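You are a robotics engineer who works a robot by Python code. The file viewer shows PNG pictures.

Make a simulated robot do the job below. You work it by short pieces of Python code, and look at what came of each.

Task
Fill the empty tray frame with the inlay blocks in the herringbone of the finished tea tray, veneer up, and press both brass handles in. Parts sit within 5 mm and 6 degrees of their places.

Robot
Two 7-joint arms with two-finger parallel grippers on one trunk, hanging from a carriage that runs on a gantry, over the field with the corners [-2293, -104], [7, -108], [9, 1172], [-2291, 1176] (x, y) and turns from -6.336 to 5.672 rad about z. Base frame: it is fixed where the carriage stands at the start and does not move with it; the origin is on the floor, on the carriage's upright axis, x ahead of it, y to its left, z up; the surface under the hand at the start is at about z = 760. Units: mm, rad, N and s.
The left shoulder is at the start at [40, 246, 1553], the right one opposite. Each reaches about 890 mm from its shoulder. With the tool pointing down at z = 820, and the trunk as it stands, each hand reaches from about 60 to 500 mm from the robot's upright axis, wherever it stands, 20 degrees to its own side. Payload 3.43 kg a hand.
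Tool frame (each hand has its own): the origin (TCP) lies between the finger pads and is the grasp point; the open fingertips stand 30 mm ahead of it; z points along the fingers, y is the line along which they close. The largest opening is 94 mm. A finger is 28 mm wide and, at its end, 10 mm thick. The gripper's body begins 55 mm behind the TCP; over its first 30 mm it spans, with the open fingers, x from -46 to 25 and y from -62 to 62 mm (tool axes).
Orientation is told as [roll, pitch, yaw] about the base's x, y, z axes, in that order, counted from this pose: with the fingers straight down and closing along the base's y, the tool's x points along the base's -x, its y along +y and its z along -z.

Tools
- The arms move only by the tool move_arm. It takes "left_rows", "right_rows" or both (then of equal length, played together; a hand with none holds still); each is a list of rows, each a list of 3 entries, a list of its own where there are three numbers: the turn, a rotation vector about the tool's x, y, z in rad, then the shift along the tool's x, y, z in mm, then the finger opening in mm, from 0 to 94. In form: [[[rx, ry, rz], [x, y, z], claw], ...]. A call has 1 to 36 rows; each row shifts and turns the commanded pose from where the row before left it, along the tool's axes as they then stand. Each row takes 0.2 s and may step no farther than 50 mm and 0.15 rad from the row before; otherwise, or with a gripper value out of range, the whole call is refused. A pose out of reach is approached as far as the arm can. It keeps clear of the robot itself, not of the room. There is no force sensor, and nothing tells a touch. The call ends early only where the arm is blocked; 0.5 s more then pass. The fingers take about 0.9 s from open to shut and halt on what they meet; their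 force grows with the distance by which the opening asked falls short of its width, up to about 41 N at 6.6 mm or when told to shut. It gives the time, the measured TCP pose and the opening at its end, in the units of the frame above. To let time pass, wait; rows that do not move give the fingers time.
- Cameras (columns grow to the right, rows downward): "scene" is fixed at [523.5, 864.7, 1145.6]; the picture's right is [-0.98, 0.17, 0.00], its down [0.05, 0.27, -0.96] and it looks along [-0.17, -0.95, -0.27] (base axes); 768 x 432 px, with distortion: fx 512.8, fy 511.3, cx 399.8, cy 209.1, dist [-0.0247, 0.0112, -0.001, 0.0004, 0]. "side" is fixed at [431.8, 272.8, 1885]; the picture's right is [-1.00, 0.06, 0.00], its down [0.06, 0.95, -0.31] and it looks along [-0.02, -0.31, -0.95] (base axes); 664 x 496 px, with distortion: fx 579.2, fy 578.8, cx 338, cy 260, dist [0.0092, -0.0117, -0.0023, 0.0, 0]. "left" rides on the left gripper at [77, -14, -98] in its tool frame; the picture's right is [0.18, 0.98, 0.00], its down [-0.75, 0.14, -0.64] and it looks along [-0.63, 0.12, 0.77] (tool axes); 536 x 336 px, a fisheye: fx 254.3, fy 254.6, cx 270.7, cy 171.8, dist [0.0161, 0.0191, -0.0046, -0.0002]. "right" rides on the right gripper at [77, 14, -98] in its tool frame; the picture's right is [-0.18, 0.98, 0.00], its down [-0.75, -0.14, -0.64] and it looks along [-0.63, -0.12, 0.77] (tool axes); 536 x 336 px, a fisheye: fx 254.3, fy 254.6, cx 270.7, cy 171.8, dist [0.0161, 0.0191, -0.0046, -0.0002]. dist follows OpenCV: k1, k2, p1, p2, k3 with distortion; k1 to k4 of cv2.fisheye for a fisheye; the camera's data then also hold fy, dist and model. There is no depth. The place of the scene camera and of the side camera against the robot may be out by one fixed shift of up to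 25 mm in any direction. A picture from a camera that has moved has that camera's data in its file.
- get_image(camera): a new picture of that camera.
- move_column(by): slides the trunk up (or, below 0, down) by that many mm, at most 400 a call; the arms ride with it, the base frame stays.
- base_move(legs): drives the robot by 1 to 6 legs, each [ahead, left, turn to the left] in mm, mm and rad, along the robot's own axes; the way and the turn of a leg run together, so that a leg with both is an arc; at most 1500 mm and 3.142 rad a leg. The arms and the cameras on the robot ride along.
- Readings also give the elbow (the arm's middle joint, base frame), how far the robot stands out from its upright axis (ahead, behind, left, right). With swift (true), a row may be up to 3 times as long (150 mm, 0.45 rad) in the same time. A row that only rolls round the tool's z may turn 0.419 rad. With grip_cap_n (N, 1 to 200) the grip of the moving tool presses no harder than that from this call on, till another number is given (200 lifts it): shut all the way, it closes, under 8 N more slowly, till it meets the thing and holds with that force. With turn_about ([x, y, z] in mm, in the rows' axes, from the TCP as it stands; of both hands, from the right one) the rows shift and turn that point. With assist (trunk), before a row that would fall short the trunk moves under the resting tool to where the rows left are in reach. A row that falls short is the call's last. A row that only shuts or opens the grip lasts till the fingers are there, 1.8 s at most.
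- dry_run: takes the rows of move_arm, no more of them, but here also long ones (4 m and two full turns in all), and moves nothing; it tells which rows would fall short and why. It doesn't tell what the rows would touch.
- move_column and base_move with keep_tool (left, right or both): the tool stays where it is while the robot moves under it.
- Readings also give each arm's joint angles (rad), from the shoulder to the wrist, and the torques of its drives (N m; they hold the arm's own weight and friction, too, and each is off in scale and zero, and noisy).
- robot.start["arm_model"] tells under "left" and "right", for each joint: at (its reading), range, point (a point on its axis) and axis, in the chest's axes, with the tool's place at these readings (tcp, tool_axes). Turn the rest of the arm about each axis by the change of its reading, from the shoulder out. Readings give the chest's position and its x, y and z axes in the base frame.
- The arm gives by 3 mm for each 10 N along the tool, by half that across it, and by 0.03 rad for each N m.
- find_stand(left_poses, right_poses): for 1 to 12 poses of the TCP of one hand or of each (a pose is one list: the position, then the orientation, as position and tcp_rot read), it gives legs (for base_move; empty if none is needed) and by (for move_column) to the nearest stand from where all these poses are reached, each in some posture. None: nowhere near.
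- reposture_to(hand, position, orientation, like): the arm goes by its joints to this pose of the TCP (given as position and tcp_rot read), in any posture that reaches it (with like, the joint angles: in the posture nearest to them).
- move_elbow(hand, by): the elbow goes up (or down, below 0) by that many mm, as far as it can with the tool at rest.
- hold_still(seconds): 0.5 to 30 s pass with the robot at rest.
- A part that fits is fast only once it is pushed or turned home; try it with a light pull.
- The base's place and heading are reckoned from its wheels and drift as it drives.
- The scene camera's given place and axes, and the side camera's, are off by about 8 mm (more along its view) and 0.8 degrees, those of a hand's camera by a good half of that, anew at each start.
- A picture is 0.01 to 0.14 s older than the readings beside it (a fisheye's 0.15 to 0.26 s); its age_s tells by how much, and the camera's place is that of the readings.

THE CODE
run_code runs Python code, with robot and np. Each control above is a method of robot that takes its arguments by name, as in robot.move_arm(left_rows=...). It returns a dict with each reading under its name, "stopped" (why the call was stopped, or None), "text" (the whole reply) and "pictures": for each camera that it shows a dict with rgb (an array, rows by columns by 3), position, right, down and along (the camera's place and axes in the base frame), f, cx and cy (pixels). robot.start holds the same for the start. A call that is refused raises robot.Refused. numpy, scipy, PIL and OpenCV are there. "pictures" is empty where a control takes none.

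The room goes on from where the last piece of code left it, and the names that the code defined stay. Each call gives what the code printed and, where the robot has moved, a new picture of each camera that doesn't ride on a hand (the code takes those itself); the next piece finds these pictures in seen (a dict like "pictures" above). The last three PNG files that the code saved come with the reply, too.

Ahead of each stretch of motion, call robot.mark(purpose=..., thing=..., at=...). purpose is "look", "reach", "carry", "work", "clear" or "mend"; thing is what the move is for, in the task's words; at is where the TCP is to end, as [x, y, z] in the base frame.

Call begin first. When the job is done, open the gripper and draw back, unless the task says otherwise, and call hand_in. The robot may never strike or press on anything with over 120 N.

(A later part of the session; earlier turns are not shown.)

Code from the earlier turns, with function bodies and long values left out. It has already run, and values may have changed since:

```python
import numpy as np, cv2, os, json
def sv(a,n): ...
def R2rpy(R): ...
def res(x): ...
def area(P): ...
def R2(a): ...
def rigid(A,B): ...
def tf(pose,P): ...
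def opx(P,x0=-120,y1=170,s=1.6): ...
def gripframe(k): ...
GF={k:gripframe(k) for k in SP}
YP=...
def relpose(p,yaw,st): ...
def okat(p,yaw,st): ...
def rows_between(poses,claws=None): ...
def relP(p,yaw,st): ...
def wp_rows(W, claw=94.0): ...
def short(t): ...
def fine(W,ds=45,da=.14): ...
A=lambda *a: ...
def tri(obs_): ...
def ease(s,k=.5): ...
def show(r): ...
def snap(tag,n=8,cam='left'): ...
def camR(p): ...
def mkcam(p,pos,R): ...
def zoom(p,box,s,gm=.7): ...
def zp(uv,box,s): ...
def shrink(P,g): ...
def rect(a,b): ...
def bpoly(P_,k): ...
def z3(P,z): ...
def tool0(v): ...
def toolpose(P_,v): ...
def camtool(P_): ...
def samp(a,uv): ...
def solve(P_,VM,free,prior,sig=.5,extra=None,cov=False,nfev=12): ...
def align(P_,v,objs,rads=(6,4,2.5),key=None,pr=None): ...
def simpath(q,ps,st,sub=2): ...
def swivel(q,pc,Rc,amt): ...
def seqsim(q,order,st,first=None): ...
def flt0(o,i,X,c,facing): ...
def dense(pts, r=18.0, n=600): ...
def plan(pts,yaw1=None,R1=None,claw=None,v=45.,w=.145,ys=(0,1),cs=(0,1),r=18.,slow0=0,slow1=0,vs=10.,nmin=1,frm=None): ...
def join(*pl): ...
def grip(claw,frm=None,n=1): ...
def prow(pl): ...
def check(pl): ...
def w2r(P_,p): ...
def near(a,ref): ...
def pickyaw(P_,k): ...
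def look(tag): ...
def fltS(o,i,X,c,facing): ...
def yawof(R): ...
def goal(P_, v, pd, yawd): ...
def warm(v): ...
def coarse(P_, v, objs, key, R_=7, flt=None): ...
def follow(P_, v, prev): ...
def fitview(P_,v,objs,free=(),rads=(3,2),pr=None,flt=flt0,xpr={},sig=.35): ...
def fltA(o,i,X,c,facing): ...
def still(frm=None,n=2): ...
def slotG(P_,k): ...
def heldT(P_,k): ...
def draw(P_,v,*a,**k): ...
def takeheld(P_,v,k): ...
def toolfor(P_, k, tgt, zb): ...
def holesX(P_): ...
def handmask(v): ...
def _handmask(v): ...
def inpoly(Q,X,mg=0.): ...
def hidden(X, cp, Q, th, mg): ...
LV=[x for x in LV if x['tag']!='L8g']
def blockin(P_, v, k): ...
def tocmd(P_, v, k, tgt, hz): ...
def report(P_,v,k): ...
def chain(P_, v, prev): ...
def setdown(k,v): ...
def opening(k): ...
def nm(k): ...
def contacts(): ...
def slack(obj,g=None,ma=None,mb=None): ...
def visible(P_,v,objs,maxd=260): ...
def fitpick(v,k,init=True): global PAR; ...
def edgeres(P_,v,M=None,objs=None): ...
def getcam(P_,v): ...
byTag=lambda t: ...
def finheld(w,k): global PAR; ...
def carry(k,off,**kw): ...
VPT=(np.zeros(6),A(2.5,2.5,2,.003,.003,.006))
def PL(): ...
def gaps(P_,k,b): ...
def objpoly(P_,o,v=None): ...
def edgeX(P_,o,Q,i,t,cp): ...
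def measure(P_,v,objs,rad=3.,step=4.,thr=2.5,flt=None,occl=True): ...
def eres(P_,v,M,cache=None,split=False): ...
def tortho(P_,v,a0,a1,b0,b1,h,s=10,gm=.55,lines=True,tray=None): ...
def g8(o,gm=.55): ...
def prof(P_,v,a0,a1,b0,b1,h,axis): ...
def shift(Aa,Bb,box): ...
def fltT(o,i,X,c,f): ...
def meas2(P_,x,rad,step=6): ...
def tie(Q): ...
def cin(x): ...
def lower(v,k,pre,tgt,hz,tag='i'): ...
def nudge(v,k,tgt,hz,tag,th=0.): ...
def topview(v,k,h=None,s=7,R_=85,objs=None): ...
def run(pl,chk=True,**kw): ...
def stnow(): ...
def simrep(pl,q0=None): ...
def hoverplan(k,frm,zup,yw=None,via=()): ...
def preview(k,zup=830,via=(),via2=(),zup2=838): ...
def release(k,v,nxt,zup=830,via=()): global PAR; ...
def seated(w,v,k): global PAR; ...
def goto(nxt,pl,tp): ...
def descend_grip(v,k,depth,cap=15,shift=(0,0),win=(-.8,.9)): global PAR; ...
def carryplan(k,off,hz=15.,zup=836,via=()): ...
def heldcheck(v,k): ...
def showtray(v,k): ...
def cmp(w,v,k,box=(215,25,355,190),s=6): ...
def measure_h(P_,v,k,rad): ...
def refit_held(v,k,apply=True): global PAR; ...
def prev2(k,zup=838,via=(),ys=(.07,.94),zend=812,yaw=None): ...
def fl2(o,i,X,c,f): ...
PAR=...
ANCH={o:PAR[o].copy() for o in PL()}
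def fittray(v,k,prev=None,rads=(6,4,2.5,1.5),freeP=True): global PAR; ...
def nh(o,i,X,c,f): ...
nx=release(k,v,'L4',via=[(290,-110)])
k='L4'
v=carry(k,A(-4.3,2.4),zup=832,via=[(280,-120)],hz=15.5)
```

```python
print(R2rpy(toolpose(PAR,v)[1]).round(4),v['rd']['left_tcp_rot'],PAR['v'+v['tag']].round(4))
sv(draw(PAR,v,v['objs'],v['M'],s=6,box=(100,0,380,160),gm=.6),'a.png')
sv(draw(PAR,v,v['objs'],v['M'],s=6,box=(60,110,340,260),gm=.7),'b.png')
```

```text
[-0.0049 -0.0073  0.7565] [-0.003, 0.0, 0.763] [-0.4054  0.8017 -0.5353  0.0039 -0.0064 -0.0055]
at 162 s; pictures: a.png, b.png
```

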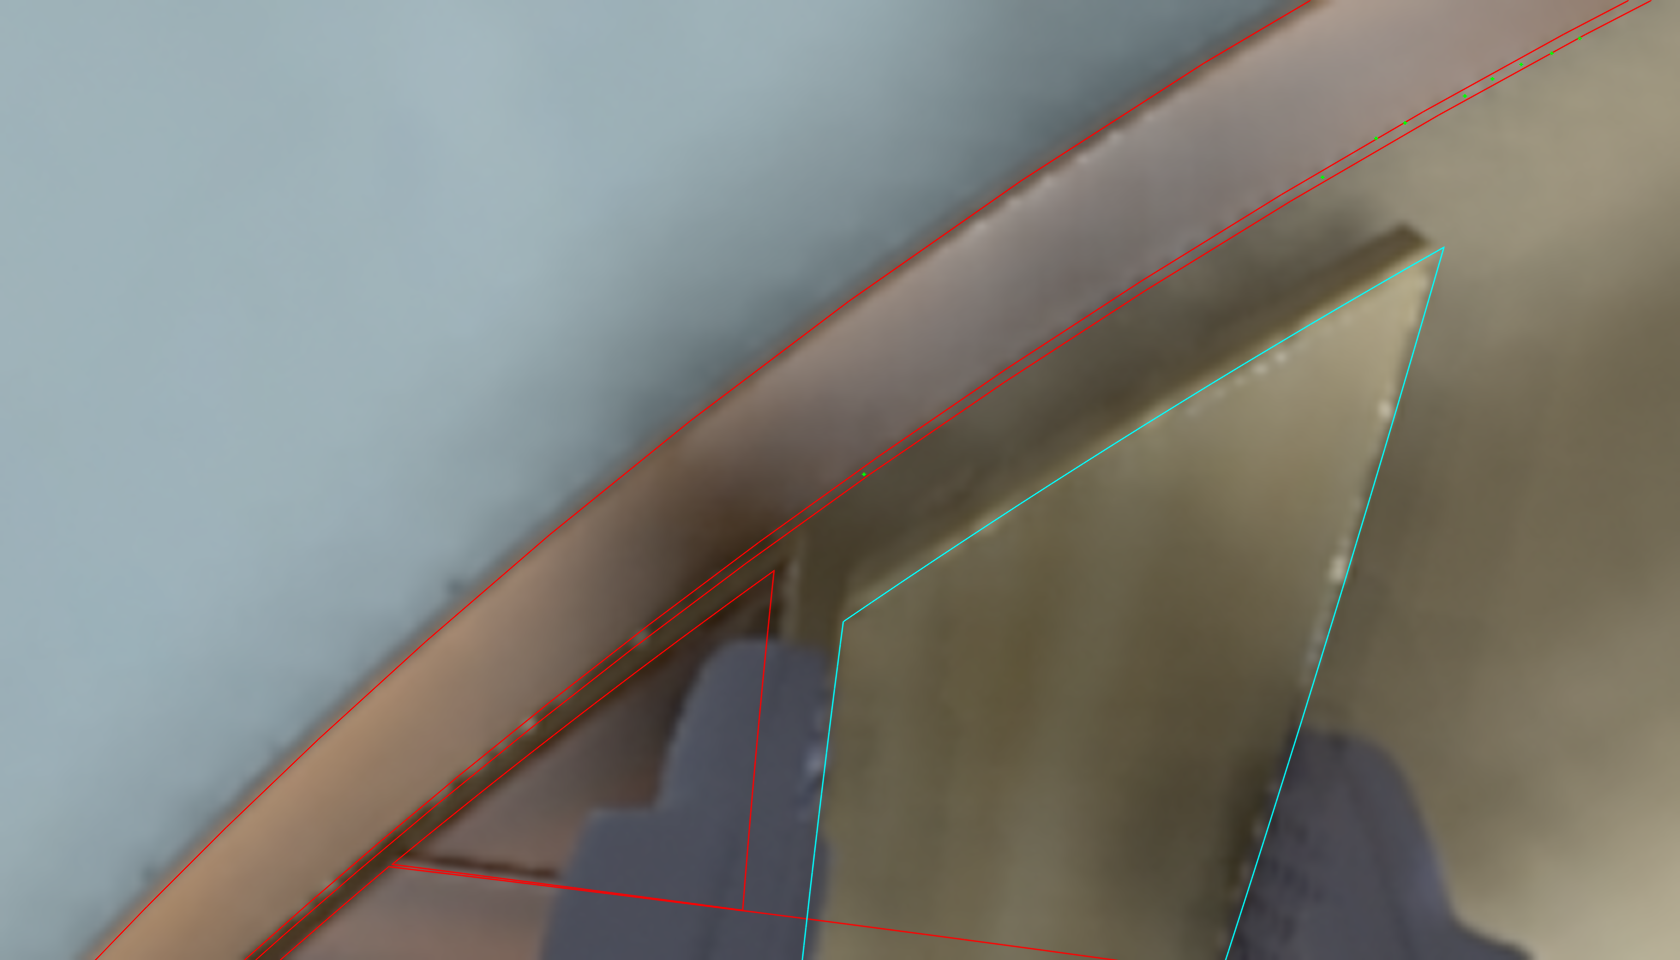

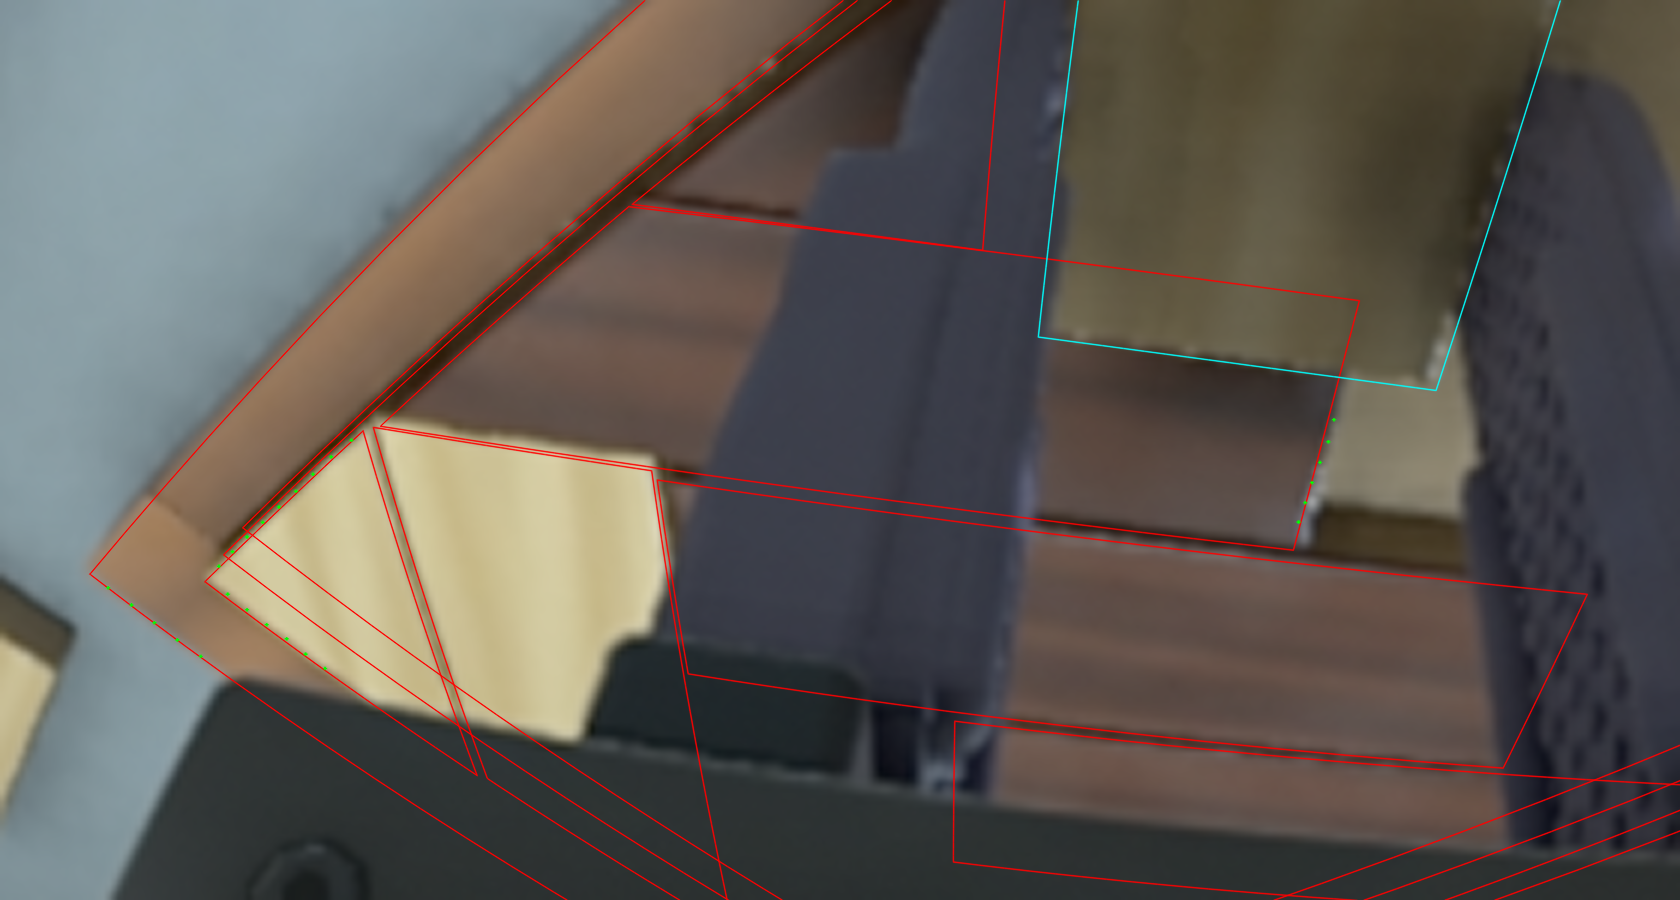

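```python
Q=fitview(PAR,v,v['objs'],flt=nh,rads=(2.5,1.5),pr=(np.zeros(6),A(2.5,2.5,2,.0007,.0007,.006))); edgeres(Q,v); report(Q,v,k); print(gaps(Q,k,blockin(Q,v,k)[0]))
def f3(o,i,X,c,f):
    ok=nh(o,i,X,c,f)
    if o=='in': ok[:]=False
    return ok
Q=fitview(PAR,v,v['objs'],flt=f3,rads=(2.5,1.5),pr=VPT); edgeres(Q,v); report(Q,v,k); print(gaps(Q,k,blockin(Q,v,k)[0]))
for u in LV[-30:]:
    if 'in' in u.get('objs',[]): print(u['tag'],PAR['v'+u['tag']].round(4),R2rpy(toolpose(PAR,u)[1])[:2].round(4))
```

```text
   in [(2, 7, 's', 0.07)]
   inb [(2, 16, 's', 0.13), (3, 47, 's', -0.26)]
   out [(1, 5, 's', -0.27), (2, 22, 's', -0.55), (3, 49, 's', 0.21)]
   pL8 [(0, 9, 'F', -0.0), (1, 6, 's', -0.11)]
   pD6 [(1, 6, 's', 0.07)]
L4 off slot [-4.85  2.79] deg -0.18 h 15.99 tilt [-0.0036  0.0019] | tool-cmd [-0.66  0.47  0.49]
{'-b': [3.63, 3.8], 'D5': [6.97, 6.93], 'D6': [1.84, 2.15]}
   inb [(2, 17, 's', 0.23), (3, 47, 's', -0.11)]
   out [(1, 5, 's', 0.06), (2, 22, 's', -0.47), (3, 49, 's', 0.08)]
   pL8 [(0, 9, 'F', 0.06), (1, 6, 's', -0.12)]
   pD6 [(1, 6, 's', 0.5)]
L4 off slot [-5.57  2.99] deg -0.31 h 15.6 tilt [-0.0086 -0.0017] | tool-cmd [-1.53  0.57  0.1 ]
{'-b': [3.82, 4.12], 'D5': [7.56, 7.61], 'D6': [2.16, 2.56]}
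D8h [ 0.4609 -0.6843 -0.8134  0.0041 -0.0008  0.0005] [-0.0008 -0.0008]
D8i [ 0.172  -1.7288  0.5248  0.0054 -0.0005 -0.    ] [-0.      0.0013]
D8j [-0.5323 -1.7834  0.2355  0.0051  0.0005  0.0004] [-0.0006  0.0009]
D8r [ 0.2694 -2.1152  0.4359  0.0047  0.002   0.0003] [-0.0019  0.0015]
D7h [ 0.7881 -0.5854 -0.0513  0.0057  0.001  -0.0019] [0.0031 0.001 ]
D7i [ 0.3513 -1.3987  0.8366  0.0067  0.0014 -0.0015] [0.0036 0.0019]
D7j [-0.4591 -1.8868  0.0935  0.0081  0.0013 -0.0025] [0.0035 0.0033]
D7r [-0.2808 -1.7243  0.1854  0.0071  0.001  -0.0003] [0.0033 0.0013]
D6h [ 1.7522 -1.122  -0.1155  0.0018  0.0019 -0.0014] [0.0034 0.0005]
D6i [ 1.1044 -0.8196 -0.7703  0.0028  0.0025  0.0002] [0.0032 0.0016]
D6j [ 1.1029 -0.9106 -0.7856  0.0036  0.0018  0.0003] [0.0042 0.0017]
D6r [ 0.9941 -0.9321 -0.8685  0.0043  0.0024 -0.0005] [0.0042 0.0017]
D5h [ 1.2148  0.1781 -0.3558  0.0026  0.0018 -0.0035] [ 0.0015 -0.0006]
D5i [ 1.8767 -0.0717 -0.1503  0.0023  0.0021 -0.0036] [ 0.0007 -0.0001]
D5r [ 1.8231 -0.1714 -1.1457  0.0082  0.0044  0.0005] [0.0065 0.0023]
L4h [-0.4054  0.8017 -0.5353  0.0039 -0.0064 -0.0055] [-0.0049 -0.0073]
at 162 s; pictures: none, as the robot has not moved
```

```python
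VPT=(np.zeros(6),A(2.5,2.5,2,.002,.002,.006)); VPT=(A(.5,-.7,0,.004,.001,0),A(2.5,2.5,2,.002,.002,.006))
PAR['pD6']=ANCH['pD6'].copy()
v=lower(v,k,A(-4.6,2.0),A(.7,-.1),4.1); heldcheck(v,k); showtray(v,k)
preview('L3',via=[(250,-200)],via2=[(250,-200)])
```

```text
move [  6.14  -3.17 -11.52] 0.29
rows 12 t 164.6 cmd [383.4 -88.5 814. ] 44.0 err [-1.5 -0.4  0.3] [-0.002 -0.002 -0.004] w 38.2 q [-0.435, 0.037, -0.065, 2.012, 1.131, -1.576, 0.887] chest z 1354.3
L4i sd [0.149, 0.098, 0.1227, 0.0009, 0.0009, 0.0008]
   in [(2, 10, 's', -0.01), (3, 44, 'F', -0.2)]
   inb [(2, 17, 's', 0.23), (3, 49, 's', -0.25)]
   out [(1, 4, 's', -0.22), (2, 24, 's', -0.5), (3, 50, 's', 0.03)]
   pL8 [(0, 9, 'F', 0.07)]
   pD7 [(2, 4, 's', 2.69)]
   pD6 [(1, 10, 's', 0.29)]
   placed {'pL8': [1.76, -1.16, -0.04], 'pD7': [1.62, 0.42, 0.22], 'pD6': [0.26, -0.36, 0.07]}
L4 off slot [ 0.25 -0.77] deg -0.25 h 4.05 tilt [-0.0064 -0.0006] | tool-cmd [-1.88 -0.13  0.07]
   gaps {'-b': [0.07, 0.31], 'D5': [0.81, 0.83], 'D6': [0.89, 1.11]}
   hL4 [(0, 29, 'F', 0.26), (2, 16, 's', 0.1), (3, 18, 's', -0.13)]
L3 (-87, -135) 25 12 | reach: ok | all: ok 
     J1 -0.44 J2 -0.13 J3 -0.84..-0.08 J4 1.41..2.06 J5 0.25..1.15 J6 -1.68 J7 0.25..1.02 err 0 elbow r 207 end [ 0.12 -0.13 -0.83  1.41  0.25 -1.59  0.26] 
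     J1 -0.64 J2 -0.19 J3 -0.84..0.26 J4 1.38..2.20 J5 -0.20..1.15 J6 -1.70 J7 -1.29..1.02 err 0 elbow r 205 end [-0.63 -0.17  0.26  2.13 -0.2  -1.48 -1.29]
at 165 s; pictures: scene, side, a.png
```

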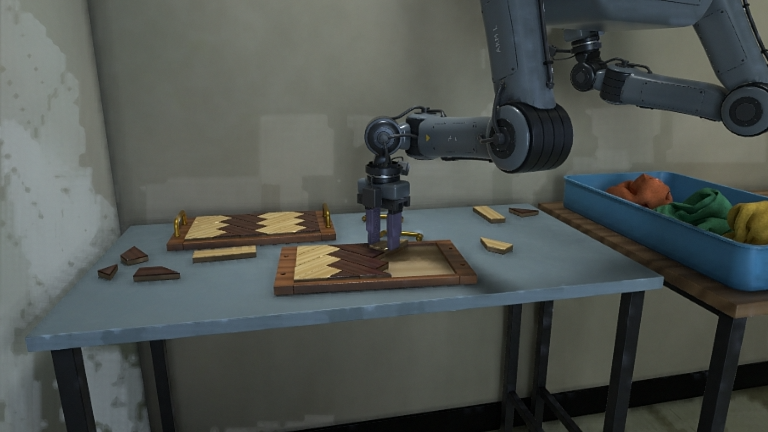

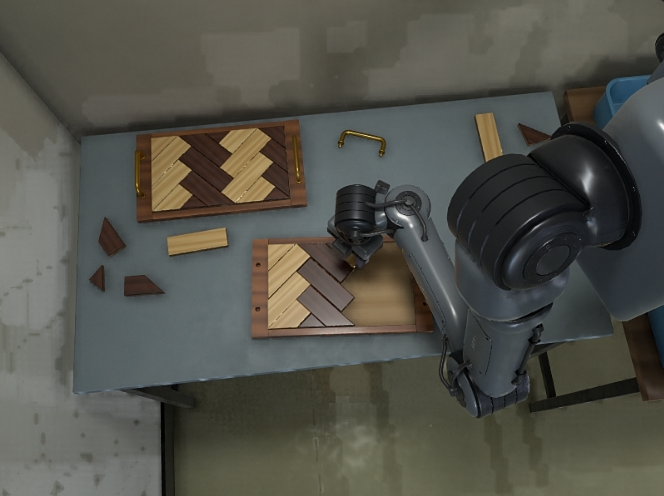

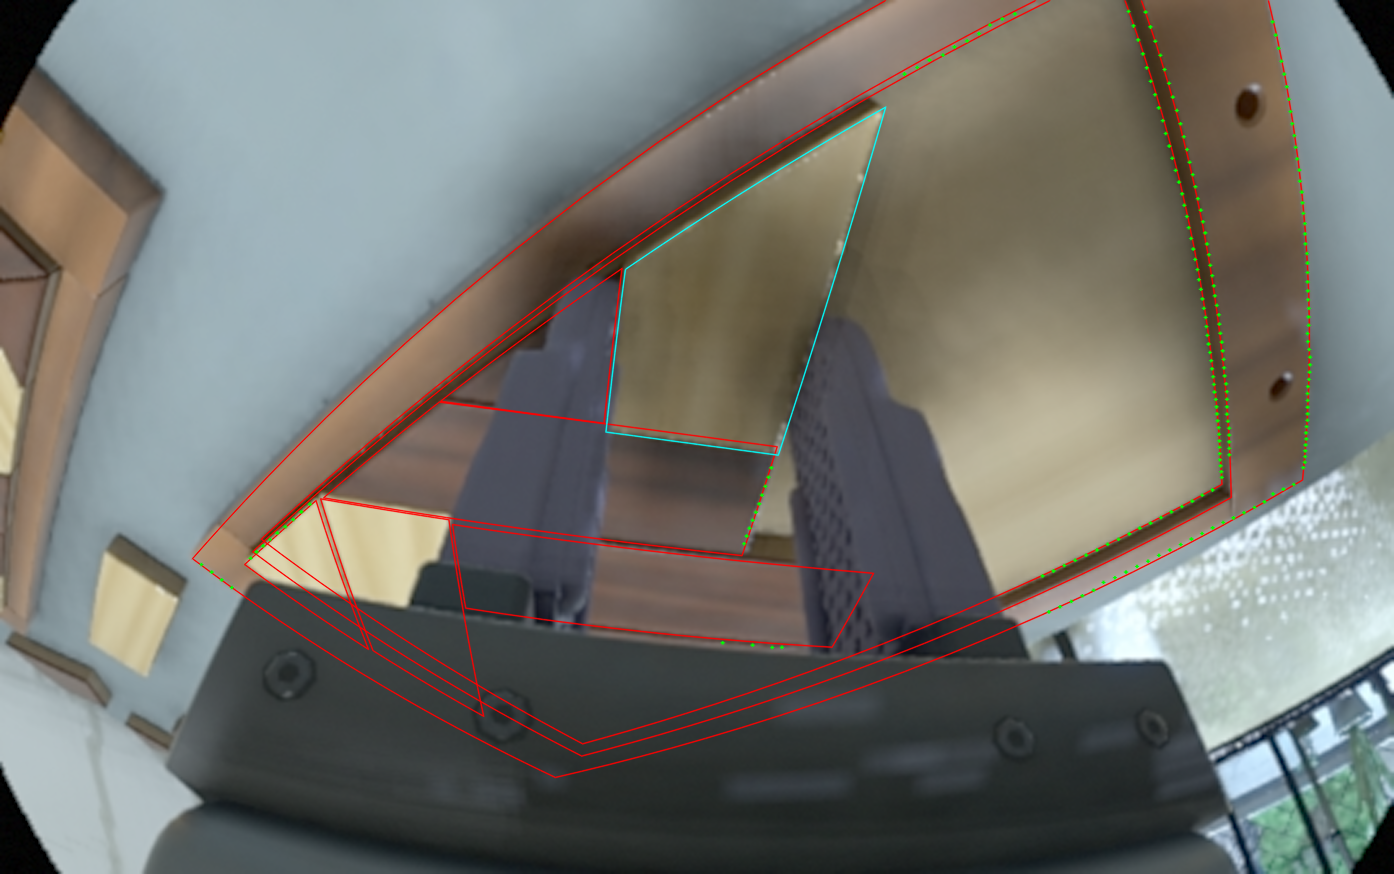

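```python
PAR['pD7']=ANCH['pD7'].copy()
v=nudge(v,k,A(2.2,-.5),4.1,'j'); heldcheck(v,k); showtray(v,k)
```

```text
move [1.95 0.22 0.05] 0.25
rows 4 t 165.5 cmd [385.3 -88.3 814. ] 44.2 err [-1.1 -0.9 -1.1] [ 0.001 -0.001 -0.003] w 38.2 q [-0.431, 0.038, -0.061, 2.009, 1.131, -1.581, 0.89] chest z 1354.3
L4j sd [0.1533, 0.1039, 0.1164, 0.0009, 0.0009, 0.0008]
   in [(2, 10, 's', 0.01), (3, 43, 'F', -0.16)]
   inb [(2, 17, 's', 0.06), (3, 48, 's', -0.3)]
   out [(1, 4, 's', -0.07), (2, 23, 's', -0.31), (3, 51, 's', 0.06)]
   pL8 [(0, 9, 'F', 0.05)]
   pD7 [(2, 1, 's', 2.95)]
   pD6 [(1, 10, 's', 0.14)]
   placed {'pL8': [1.76, -1.19, 0.0], 'pD7': [1.53, 0.33, 0.27], 'pD6': [0.1, -0.21, 0.09]}
L4 off slot [ 2.01 -0.61] deg 0.15 h 3.94 tilt [-0.0056 -0.0013] | tool-cmd [-2.05 -0.25 -0.08]
   gaps {'-b': [0.1, 0.24], 'D5': [-0.16, -0.42], 'D6': [-0.34, -0.38]}
   hL4 [(0, 29, 'F', 0.26), (2, 16, 's', 0.11), (3, 18, 's', -0.07)]
at 166 s; pictures: scene, side, a.png
```

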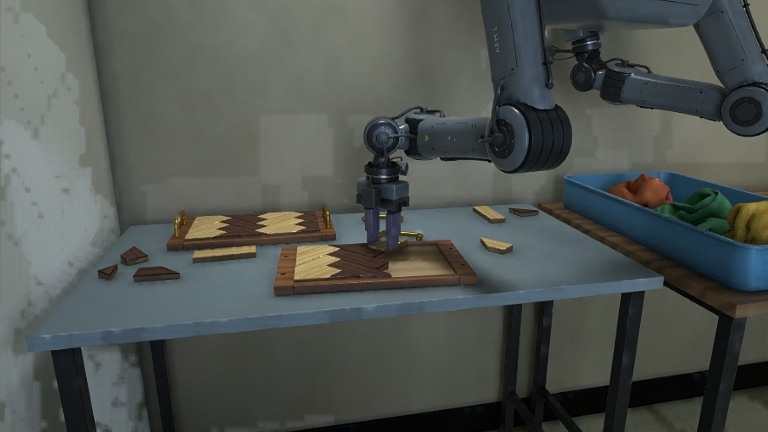

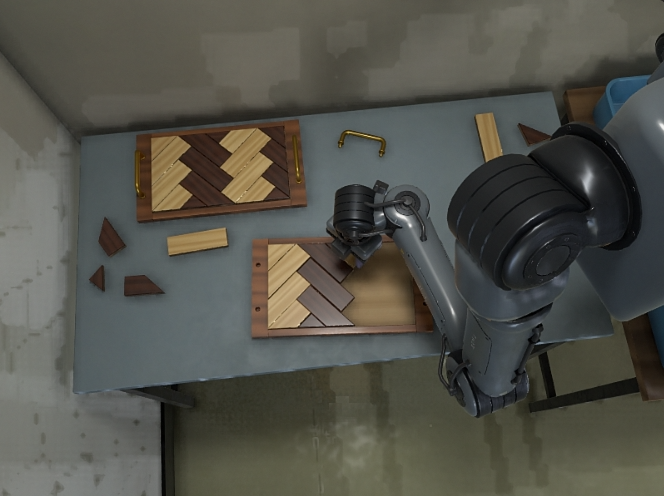

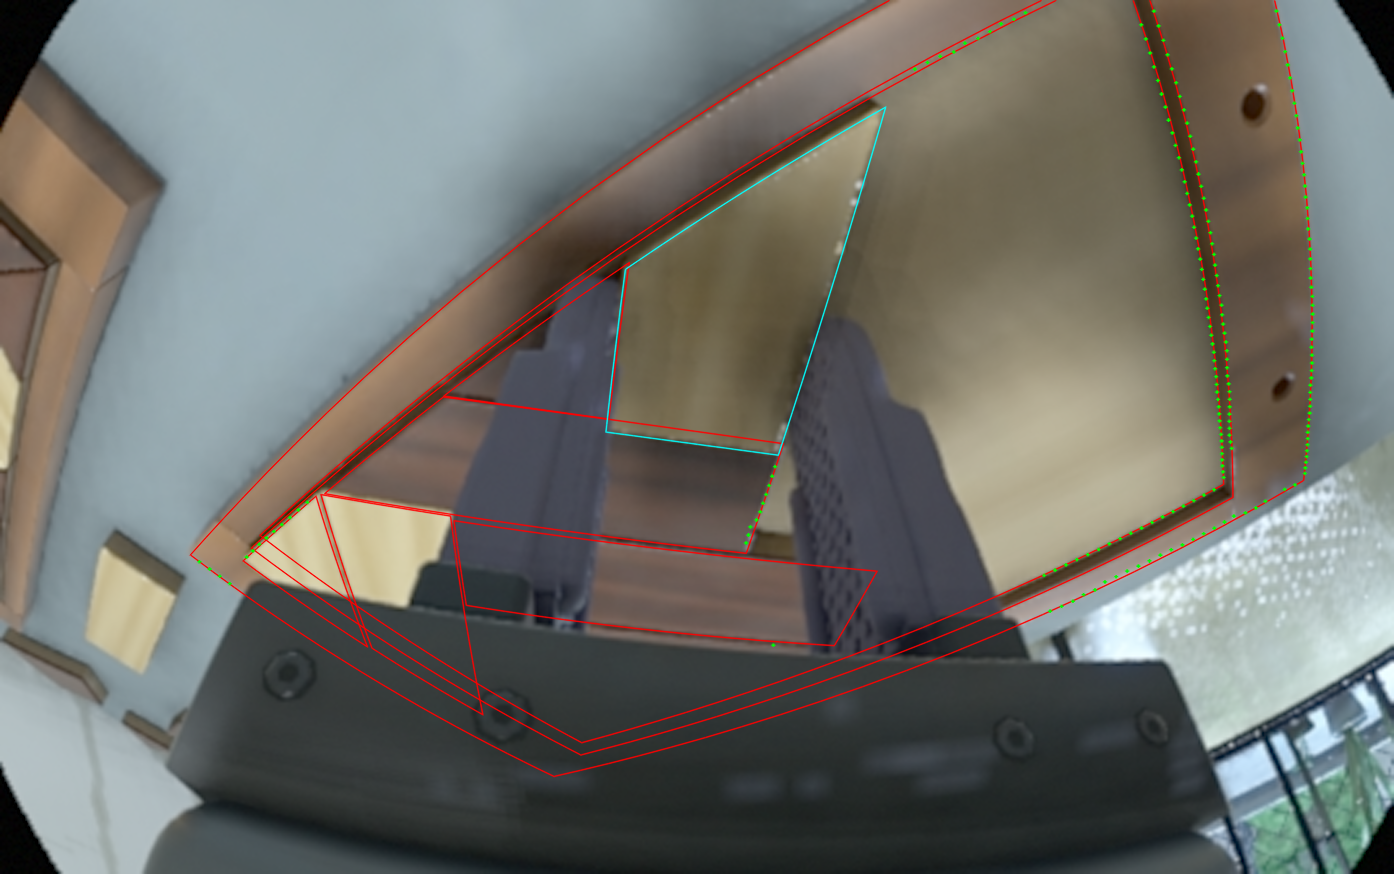

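```python
nx=release(k,v,'L3',via=[(250,-200)]); ANCH['p'+k]=PAR['p'+k].copy()
```

```text
rows 1 t 166.3 cmd [385.3 -88.3 814. ] 44.2 err [-0.3 -0.6  1. ] [ 0.001 -0.001 -0.003] w 52.3 q [-0.433, 0.044, -0.065, 2.012, 1.133, -1.585, 0.894] chest z 1354.3
seated L4 [ 2.01 -0.8 ] 0.01 moved [ 0.    -0.191 -0.002]
   pL4 [(0, 28, 'F', -0.01), (1, 1, 's', -0.01), (3, 34, 's', -0.01)]
   gaps {'-b': [0.04, 0.05], 'D5': [-0.35, -0.51], 'D6': [-0.25, -0.2]}
at 166 s; pictures: scene, side, a.png
```

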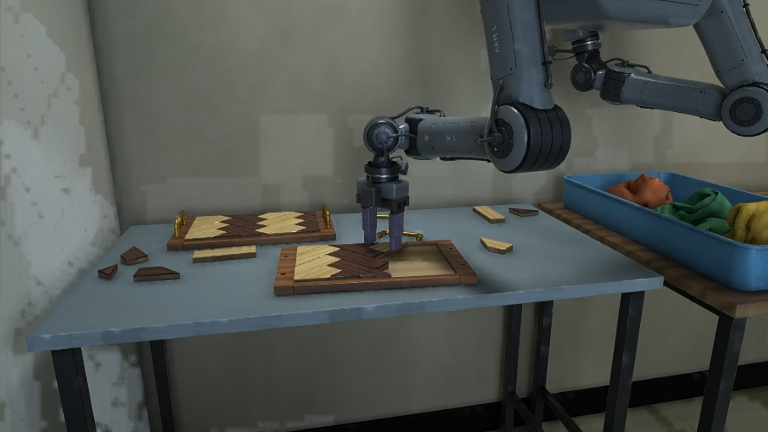

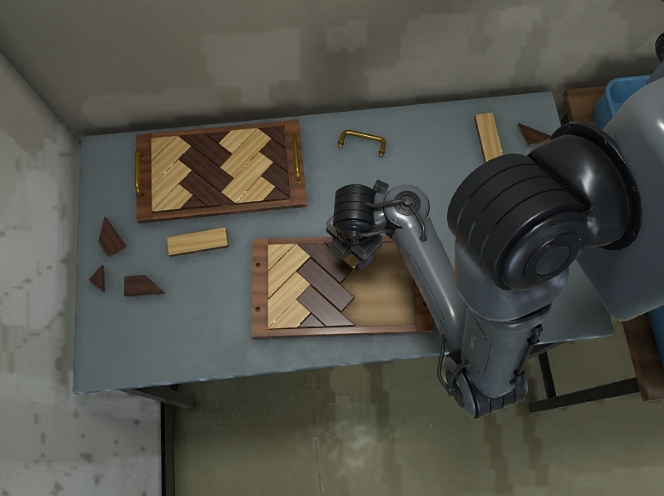

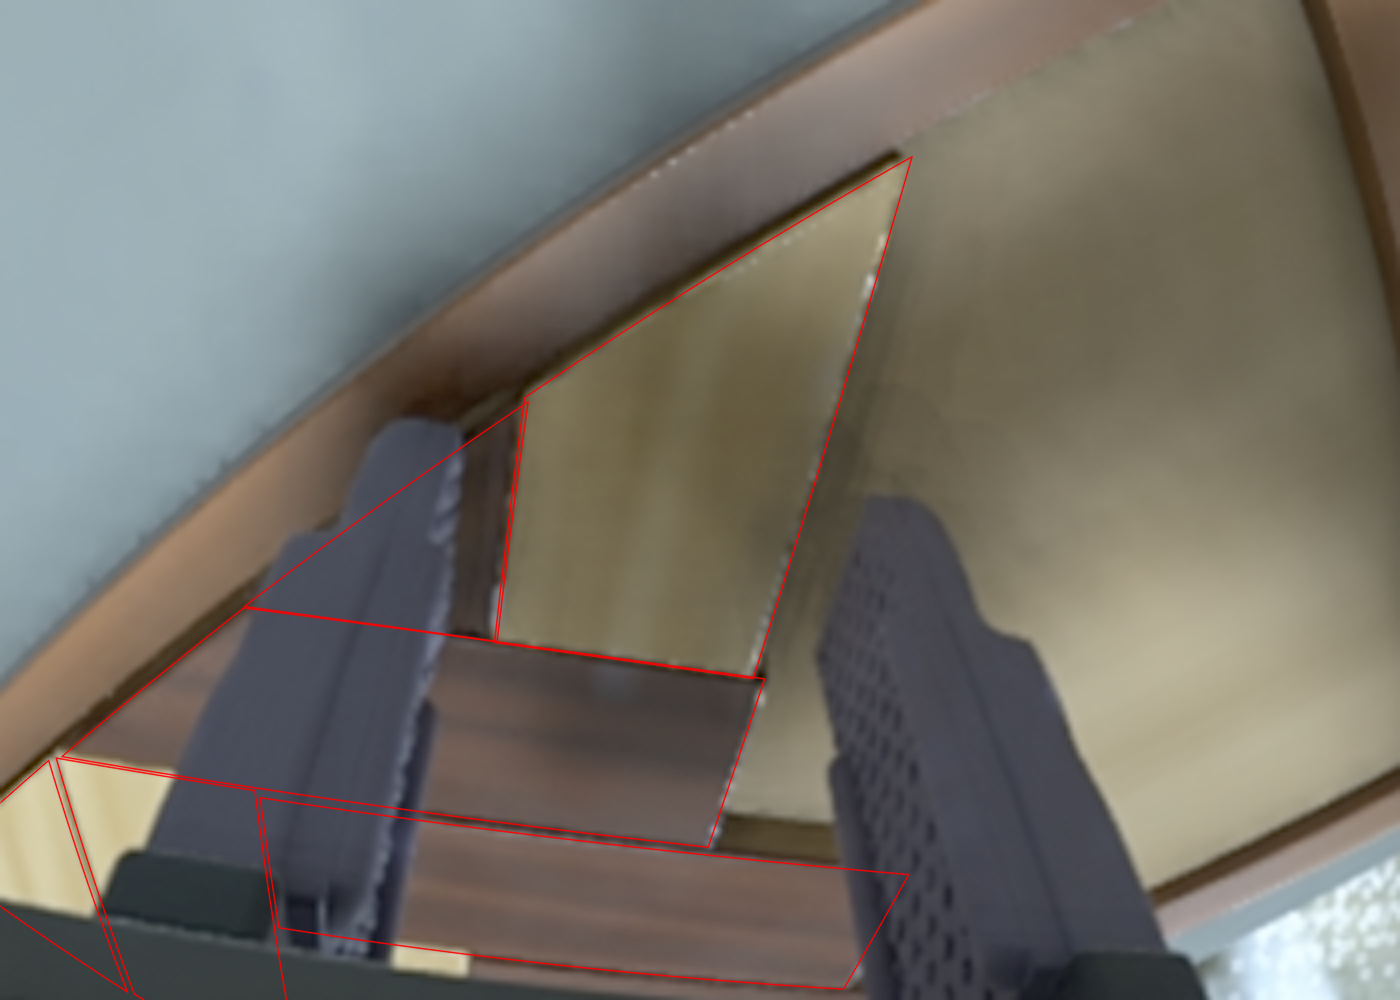

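```python
ANCH['pD6']=np.r_[slotG(PAR,'D6')+A(.5,-.2),.002]; PAR['pD6']=ANCH['pD6'].copy()
k='L3'; v=goto(k,*nx); print(PAR['b'+k],np.degrees(pickyaw(PAR,k)),np.degrees(PAR['b'+k][2]+GF[k][1]),GF[k])
```

```text
rows 24 t 171.2 cmd [  75.6 -334.1  810.8] -86.1 err [-0.3  0.7 -0.7] [ 0.003 -0.005  0.   ] w 52.3 q [0.127, -0.126, -0.829, 1.41, 0.225, -1.593, 0.288] chest z 1354.3
L3 seen {'bL3': (121, 0.13), 'bD4': (68, 0.09)} tool-cmd [1.17 1.97 0.99] rpy [0.0031 0.0041] sd z 0.12
[  76.49529192 -334.03593193   -2.28628608] -85.9945432024902 -85.9945432024902 (array([-56.56854249, -28.28427125]), np.float64(0.7853981633974483), np.float64(40.0))
at 171 s; pictures: scene, side, b.png
```

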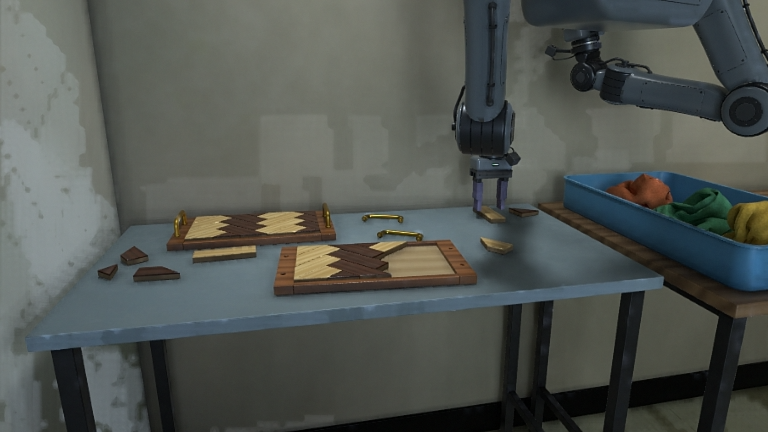

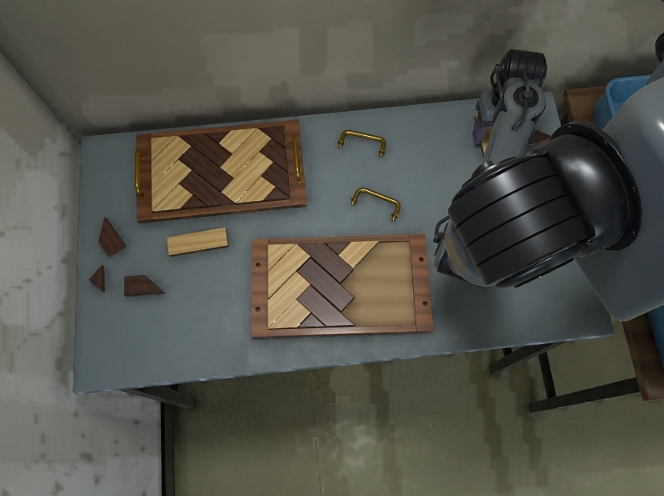

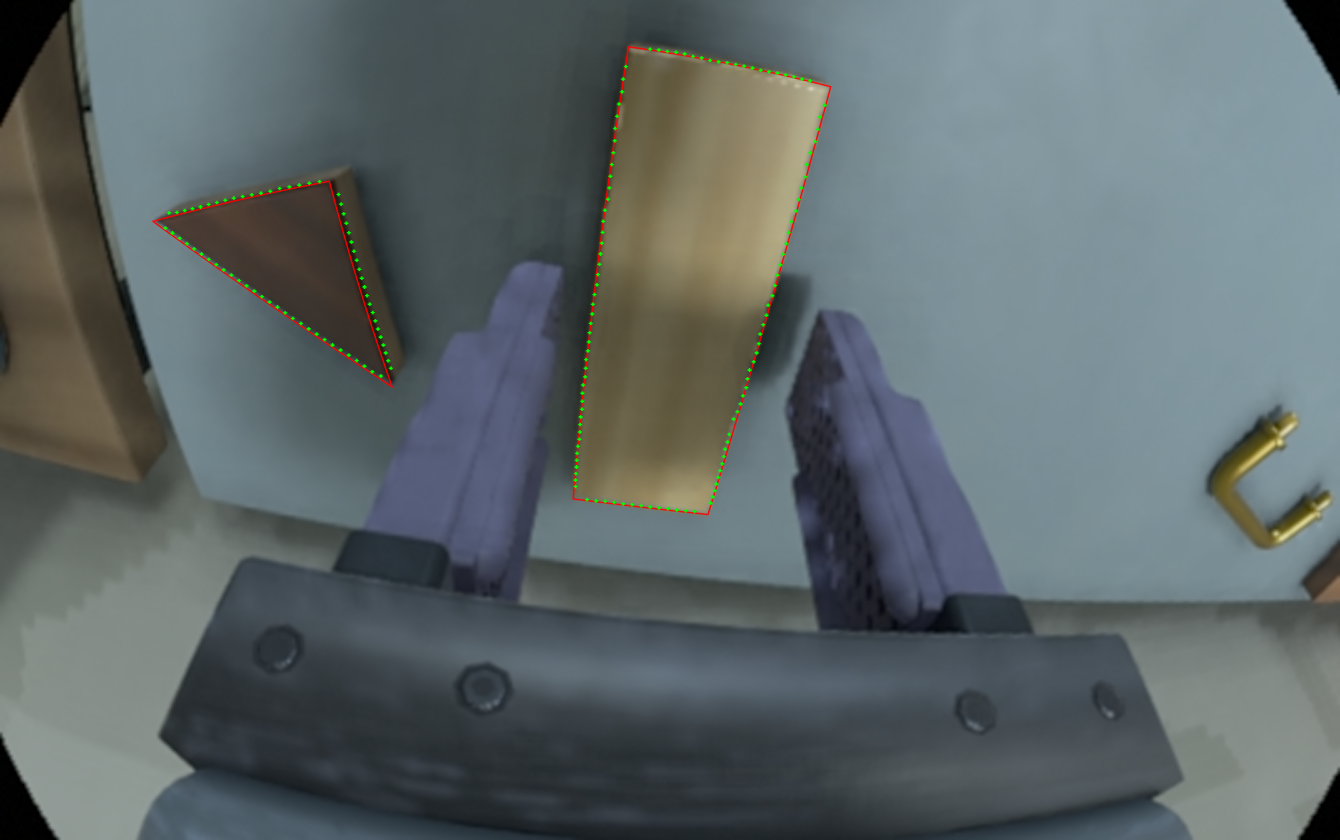

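```python
PAR['bL3']=PAR['bL3']+A(0,0,np.pi)
w=descend_grip(v,k,3.2,win=(-.6,1.0))
```

```text
move [ -0.65  -1.94 -11.19] 0.15
rows 6 t 172.5 cmd [  74.9 -336.1  799.6] -86.0 err [-0.5  0.7 -0.4] [ 0.003 -0.005 -0.002] w 52.3 q [0.127, -0.138, -0.82, 1.367, 0.222, -1.559, 0.286] chest z 1354.3
depth 4.28
rows 3 t 173.2 cmd [  74.9 -336.1  800.7] -86.0 err [-2.3  0.8 -1.4] [ 0.003 -0.005 -0.002] w 52.3 q [0.129, -0.138, -0.824, 1.368, 0.223, -1.56, 0.288] chest z 1354.3
depth 3.29
rows 1 t 175.1 cmd [  74.9 -336.1  800.7] -86.0 err [-2.2  0.7 -1.3] [ 0.003 -0.005 -0.002] w 38.3 q [0.129, -0.138, -0.824, 1.368, 0.223, -1.56, 0.288] chest z 1354.3
block moved [-1.229 -0.09  -0.009]
held L3 [-0.89 -0.29 26.97] depth 3.03
held [-0.9   -0.213 27.039  0.    -0.002 -0.001] depth 2.96
   hL3 [(0, 11, 's', 0.06), (1, 23, 's', -0.03), (2, 22, 'F', 0.0), (3, 17, 's', -0.02)]
at 175 s; pictures: scene, side, a.png
```

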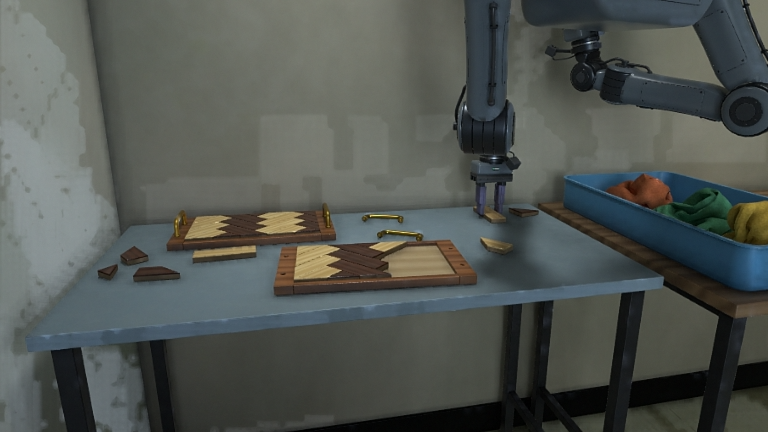

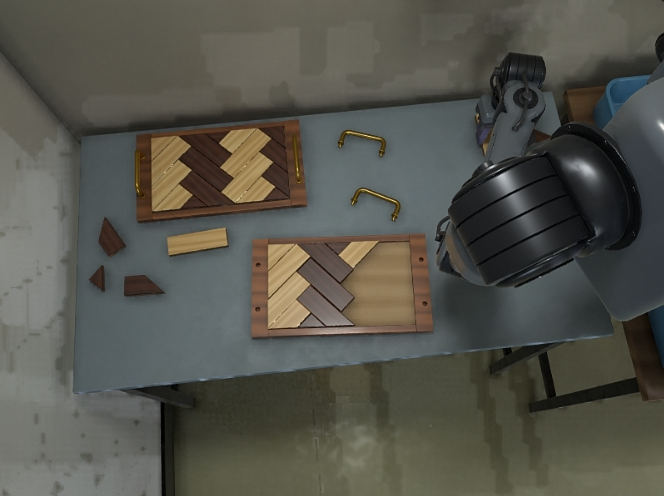

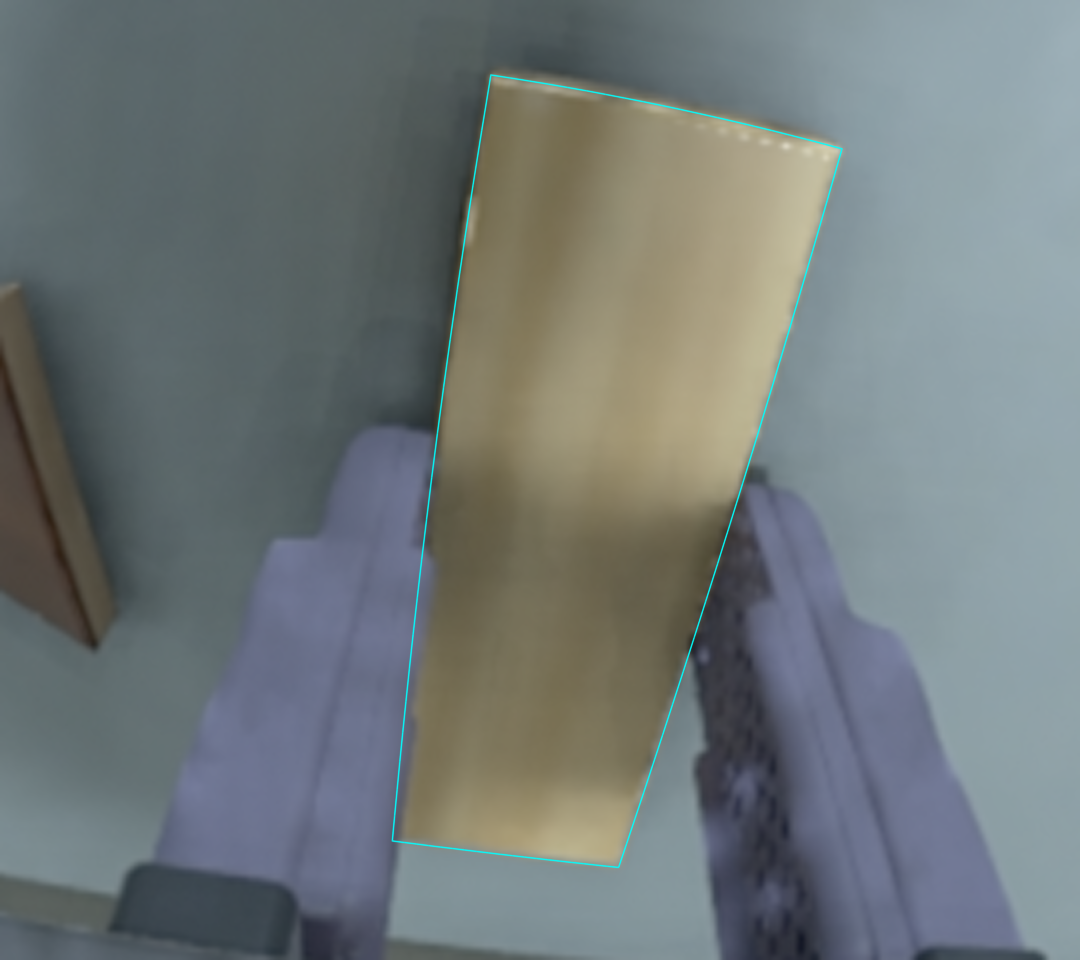

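```python
v=carry(k,A(-2.2,2.),zup=832,via=[(250,-200)],hz=15.5)
if v is not None:
    fittray(v,k); heldcheck(v,k); showtray(v,k)
```

```text
rows 17 t 179.0 cmd [354.2 -55.1 826.1] -136.2 err [ 1.3 -1.8  2.7] [-0.003  0.002 -0.003] w 38.3 q [-0.653, -0.182, 0.234, 2.189, -0.068, -1.513, -1.428] chest z 1355.3
L3h sd [0.1314, 0.1458, 0.0853, 0.0011, 0.0009, 0.0009]
   in [(3, 33, 'F', -0.01)]
   inb [(0, 1, 's', -0.26), (2, 23, 's', -0.06), (3, 31, 's', -0.24)]
   out [(0, 56, 's', -0.0), (2, 24, 's', 0.08), (3, 37, 's', 0.11)]
   pL8 [(0, 11, 's', -0.02)]
   pL7 [(1, 1, 's', 0.39)]
   pD6 [(3, 17, 's', -0.03)]
   pD5 [(2, 18, 's', 0.06)]
   placed {'pL8': [1.76, -0.37, -0.16], 'pD7': [1.5, 0.3, 0.29], 'pD6': [0.5, 0.18, 0.3], 'pD5': [1.0, -0.7, 0.03]}
L3 off slot [-1.54  0.9 ] deg -0.25 h 17.56 tilt [0.0075 0.0063] | tool-cmd [ 0.73 -1.04  2.05]
   gaps {'-b': [2.03], 'L4': [4.72, 4.37], 'D6': [2.34, 2.72], 'D7': [2.08, 2.45]}
   hL3 [(0, 14, 's', 0.3), (1, 27, 's', 0.04), (2, 22, 'F', -0.23), (3, 17, 's', 0.16)]
at 179 s; pictures: scene, side, a.png
```

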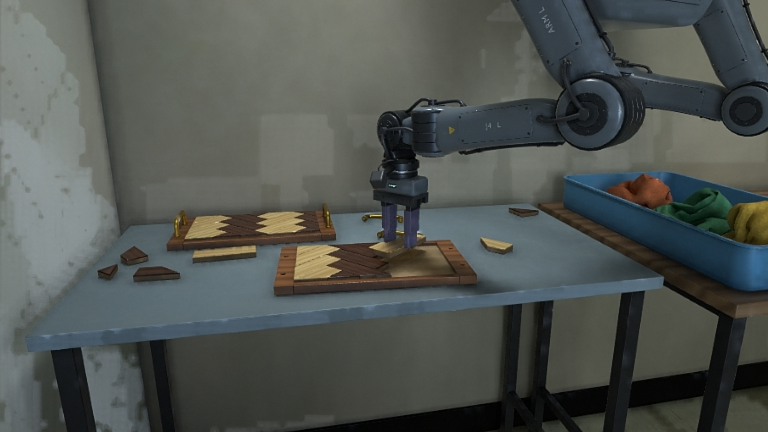

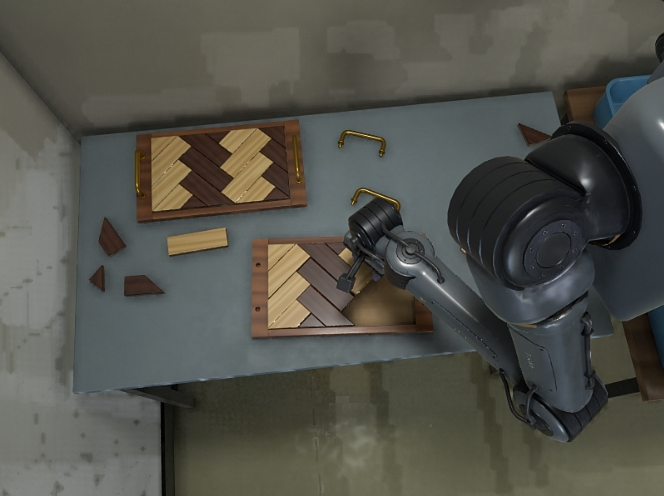

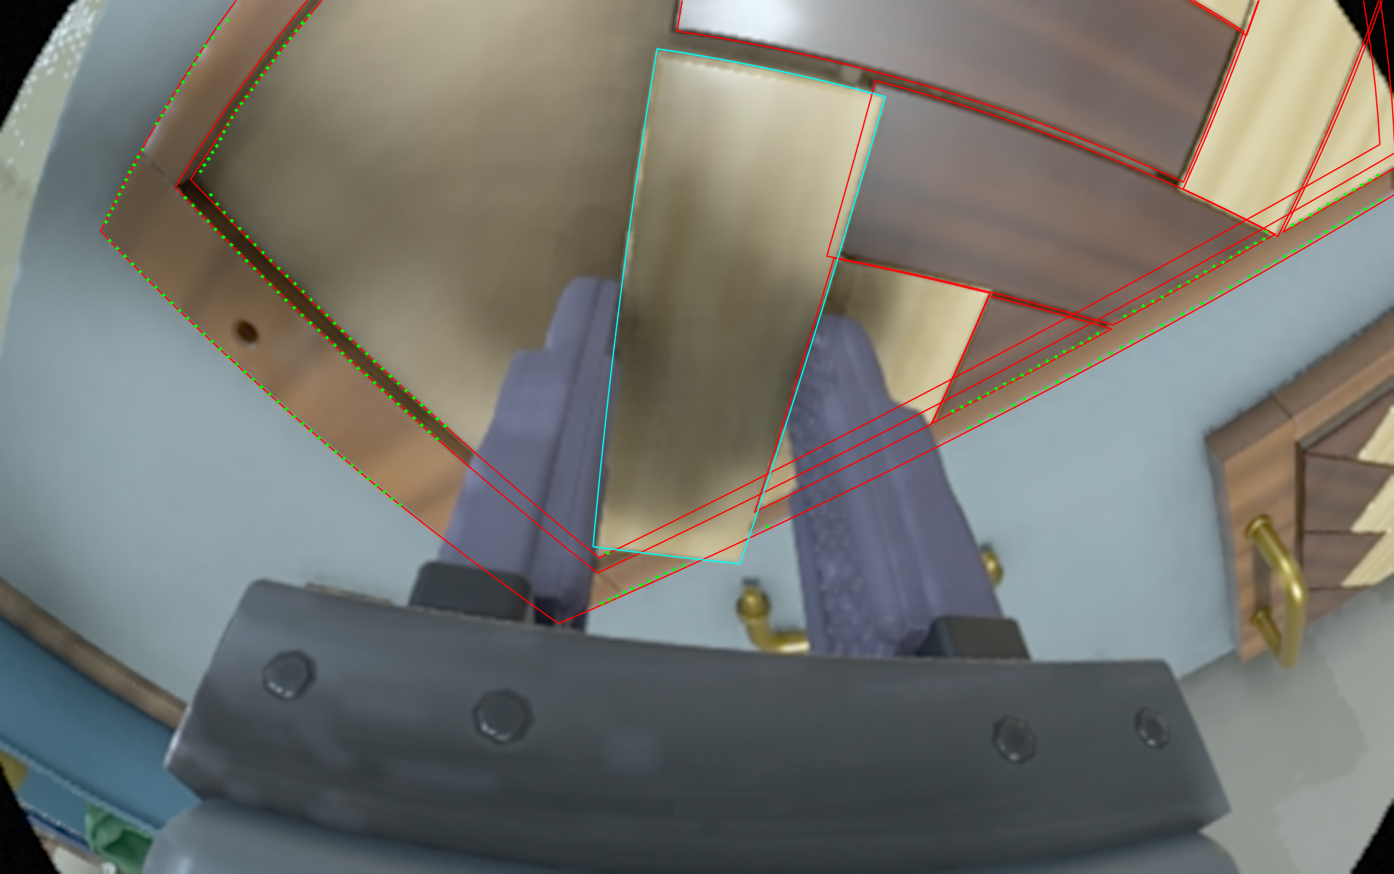

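```python
v=lower(v,k,A(-1.8,1.0),A(2.3,0.0),4.4); heldcheck(v,k); showtray(v,k)
print(PAR['bL2'],np.degrees(PAR['bL2'][2]+GF['L2'][1]))
preview('L2')
YP['L2']=(-173,-135); preview('L2'); YP['L2']=(7,45)
```

```text
move [  3.81  -1.   -13.16] 0.25
rows 13 t 181.7 cmd [358.  -56.1 813. ] -136.0 err [-0.5  0.1  0.2] [-0.002  0.004 -0.005] w 38.3 q [-0.637, -0.183, 0.246, 2.142, -0.073, -1.48, -1.433] chest z 1355.3
L3i sd [0.1145, 0.121, 0.0624, 0.001, 0.0008, 0.0008]
   in [(3, 35, 'F', -0.08)]
   inb [(0, 9, 's', -0.36), (2, 25, 's', -0.06), (3, 34, 's', -0.21)]
   out [(0, 59, 's', 0.02), (2, 26, 's', 0.16), (3, 38, 's', 0.11)]
   pL8 [(0, 7, 's', -0.07)]
   pL7 [(1, 1, 's', 0.05)]
   pD6 [(3, 18, 's', -0.01)]
   pD5 [(2, 18, 's', 0.04)]
   pL4 [(0, 2, 's', -0.0)]
   placed {'pL8': [1.76, -0.35, -0.2], 'pL7': [0.72, -0.98, -0.02], 'pD6': [0.5, 0.27, 0.25], 'pD5': [1.0, -0.65, -0.02], 'pL4': [2.01, -0.79, 0.0]}
L3 off slot [0.48 1.18] deg -0.12 h 3.23 tilt [0.0066 0.0076] | tool-cmd [-1.09  0.23  0.88]
   gaps {'-b': [2.24], 'L4': [3.35, 3.18], 'D6': [1.19, 1.45], 'D7': [0.5, 0.79]}
   hL3 [(0, 13, 's', 0.46), (1, 31, 's', 0.01), (2, 22, 'F', -0.2), (3, 17, 's', 0.13)]
[ 695.21801506 -137.49082133   -0.67473452] 6.340559737942256
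L2 (7, 45) 27 12 | reach: ok | all: ('19', " meet the robot's body", '22.0') 
     J1 -0.64 J2 -0.20 J3 0.24..0.63 J4 1.13..2.18 J5 -0.07..0.81 J6 -1.68 J7 -1.44..-0.09 err 0 elbow r 210 end [ 0.34  0.19  0.63  1.13  0.74 -1.5  -0.1 ] 
     J1 -0.64 J2 -0.38 J3 0.04..0.66 J4 1.10..2.18 J5 -0.07..1.41 J6 -1.77 J7 -1.44..0.52 err 1 elbow r 159 end [-0.53 -0.38  0.27  2.13  1.22 -1.38  0.32]
L2 (-173, -135) 17 12 | reach: ok | all: ('27', " meet the robot's body", '39.0') 
     J1 -0.64 J2 -0.23 J3 0.24..0.77 J4 1.20..2.18 J5 -0.35..-0.07 J6 -1.67 J7 -2.28..-1.42 err 0 elbow r 193 end [ 0.23  0.24  0.74  1.2  -0.34 -1.53 -2.28] 
     J1 -0.71 J2 -0.38 J3 0.24..0.80 J4 1.17..2.24 J5 -0.35..-0.07 J6 -1.69 J7 -2.28..-1.42 err 0 elbow r 164 end [-0.71 -0.36  0.41  2.18 -0.09 -1.41 -1.62]
at 182 s; pictures: scene, side, a.png
```

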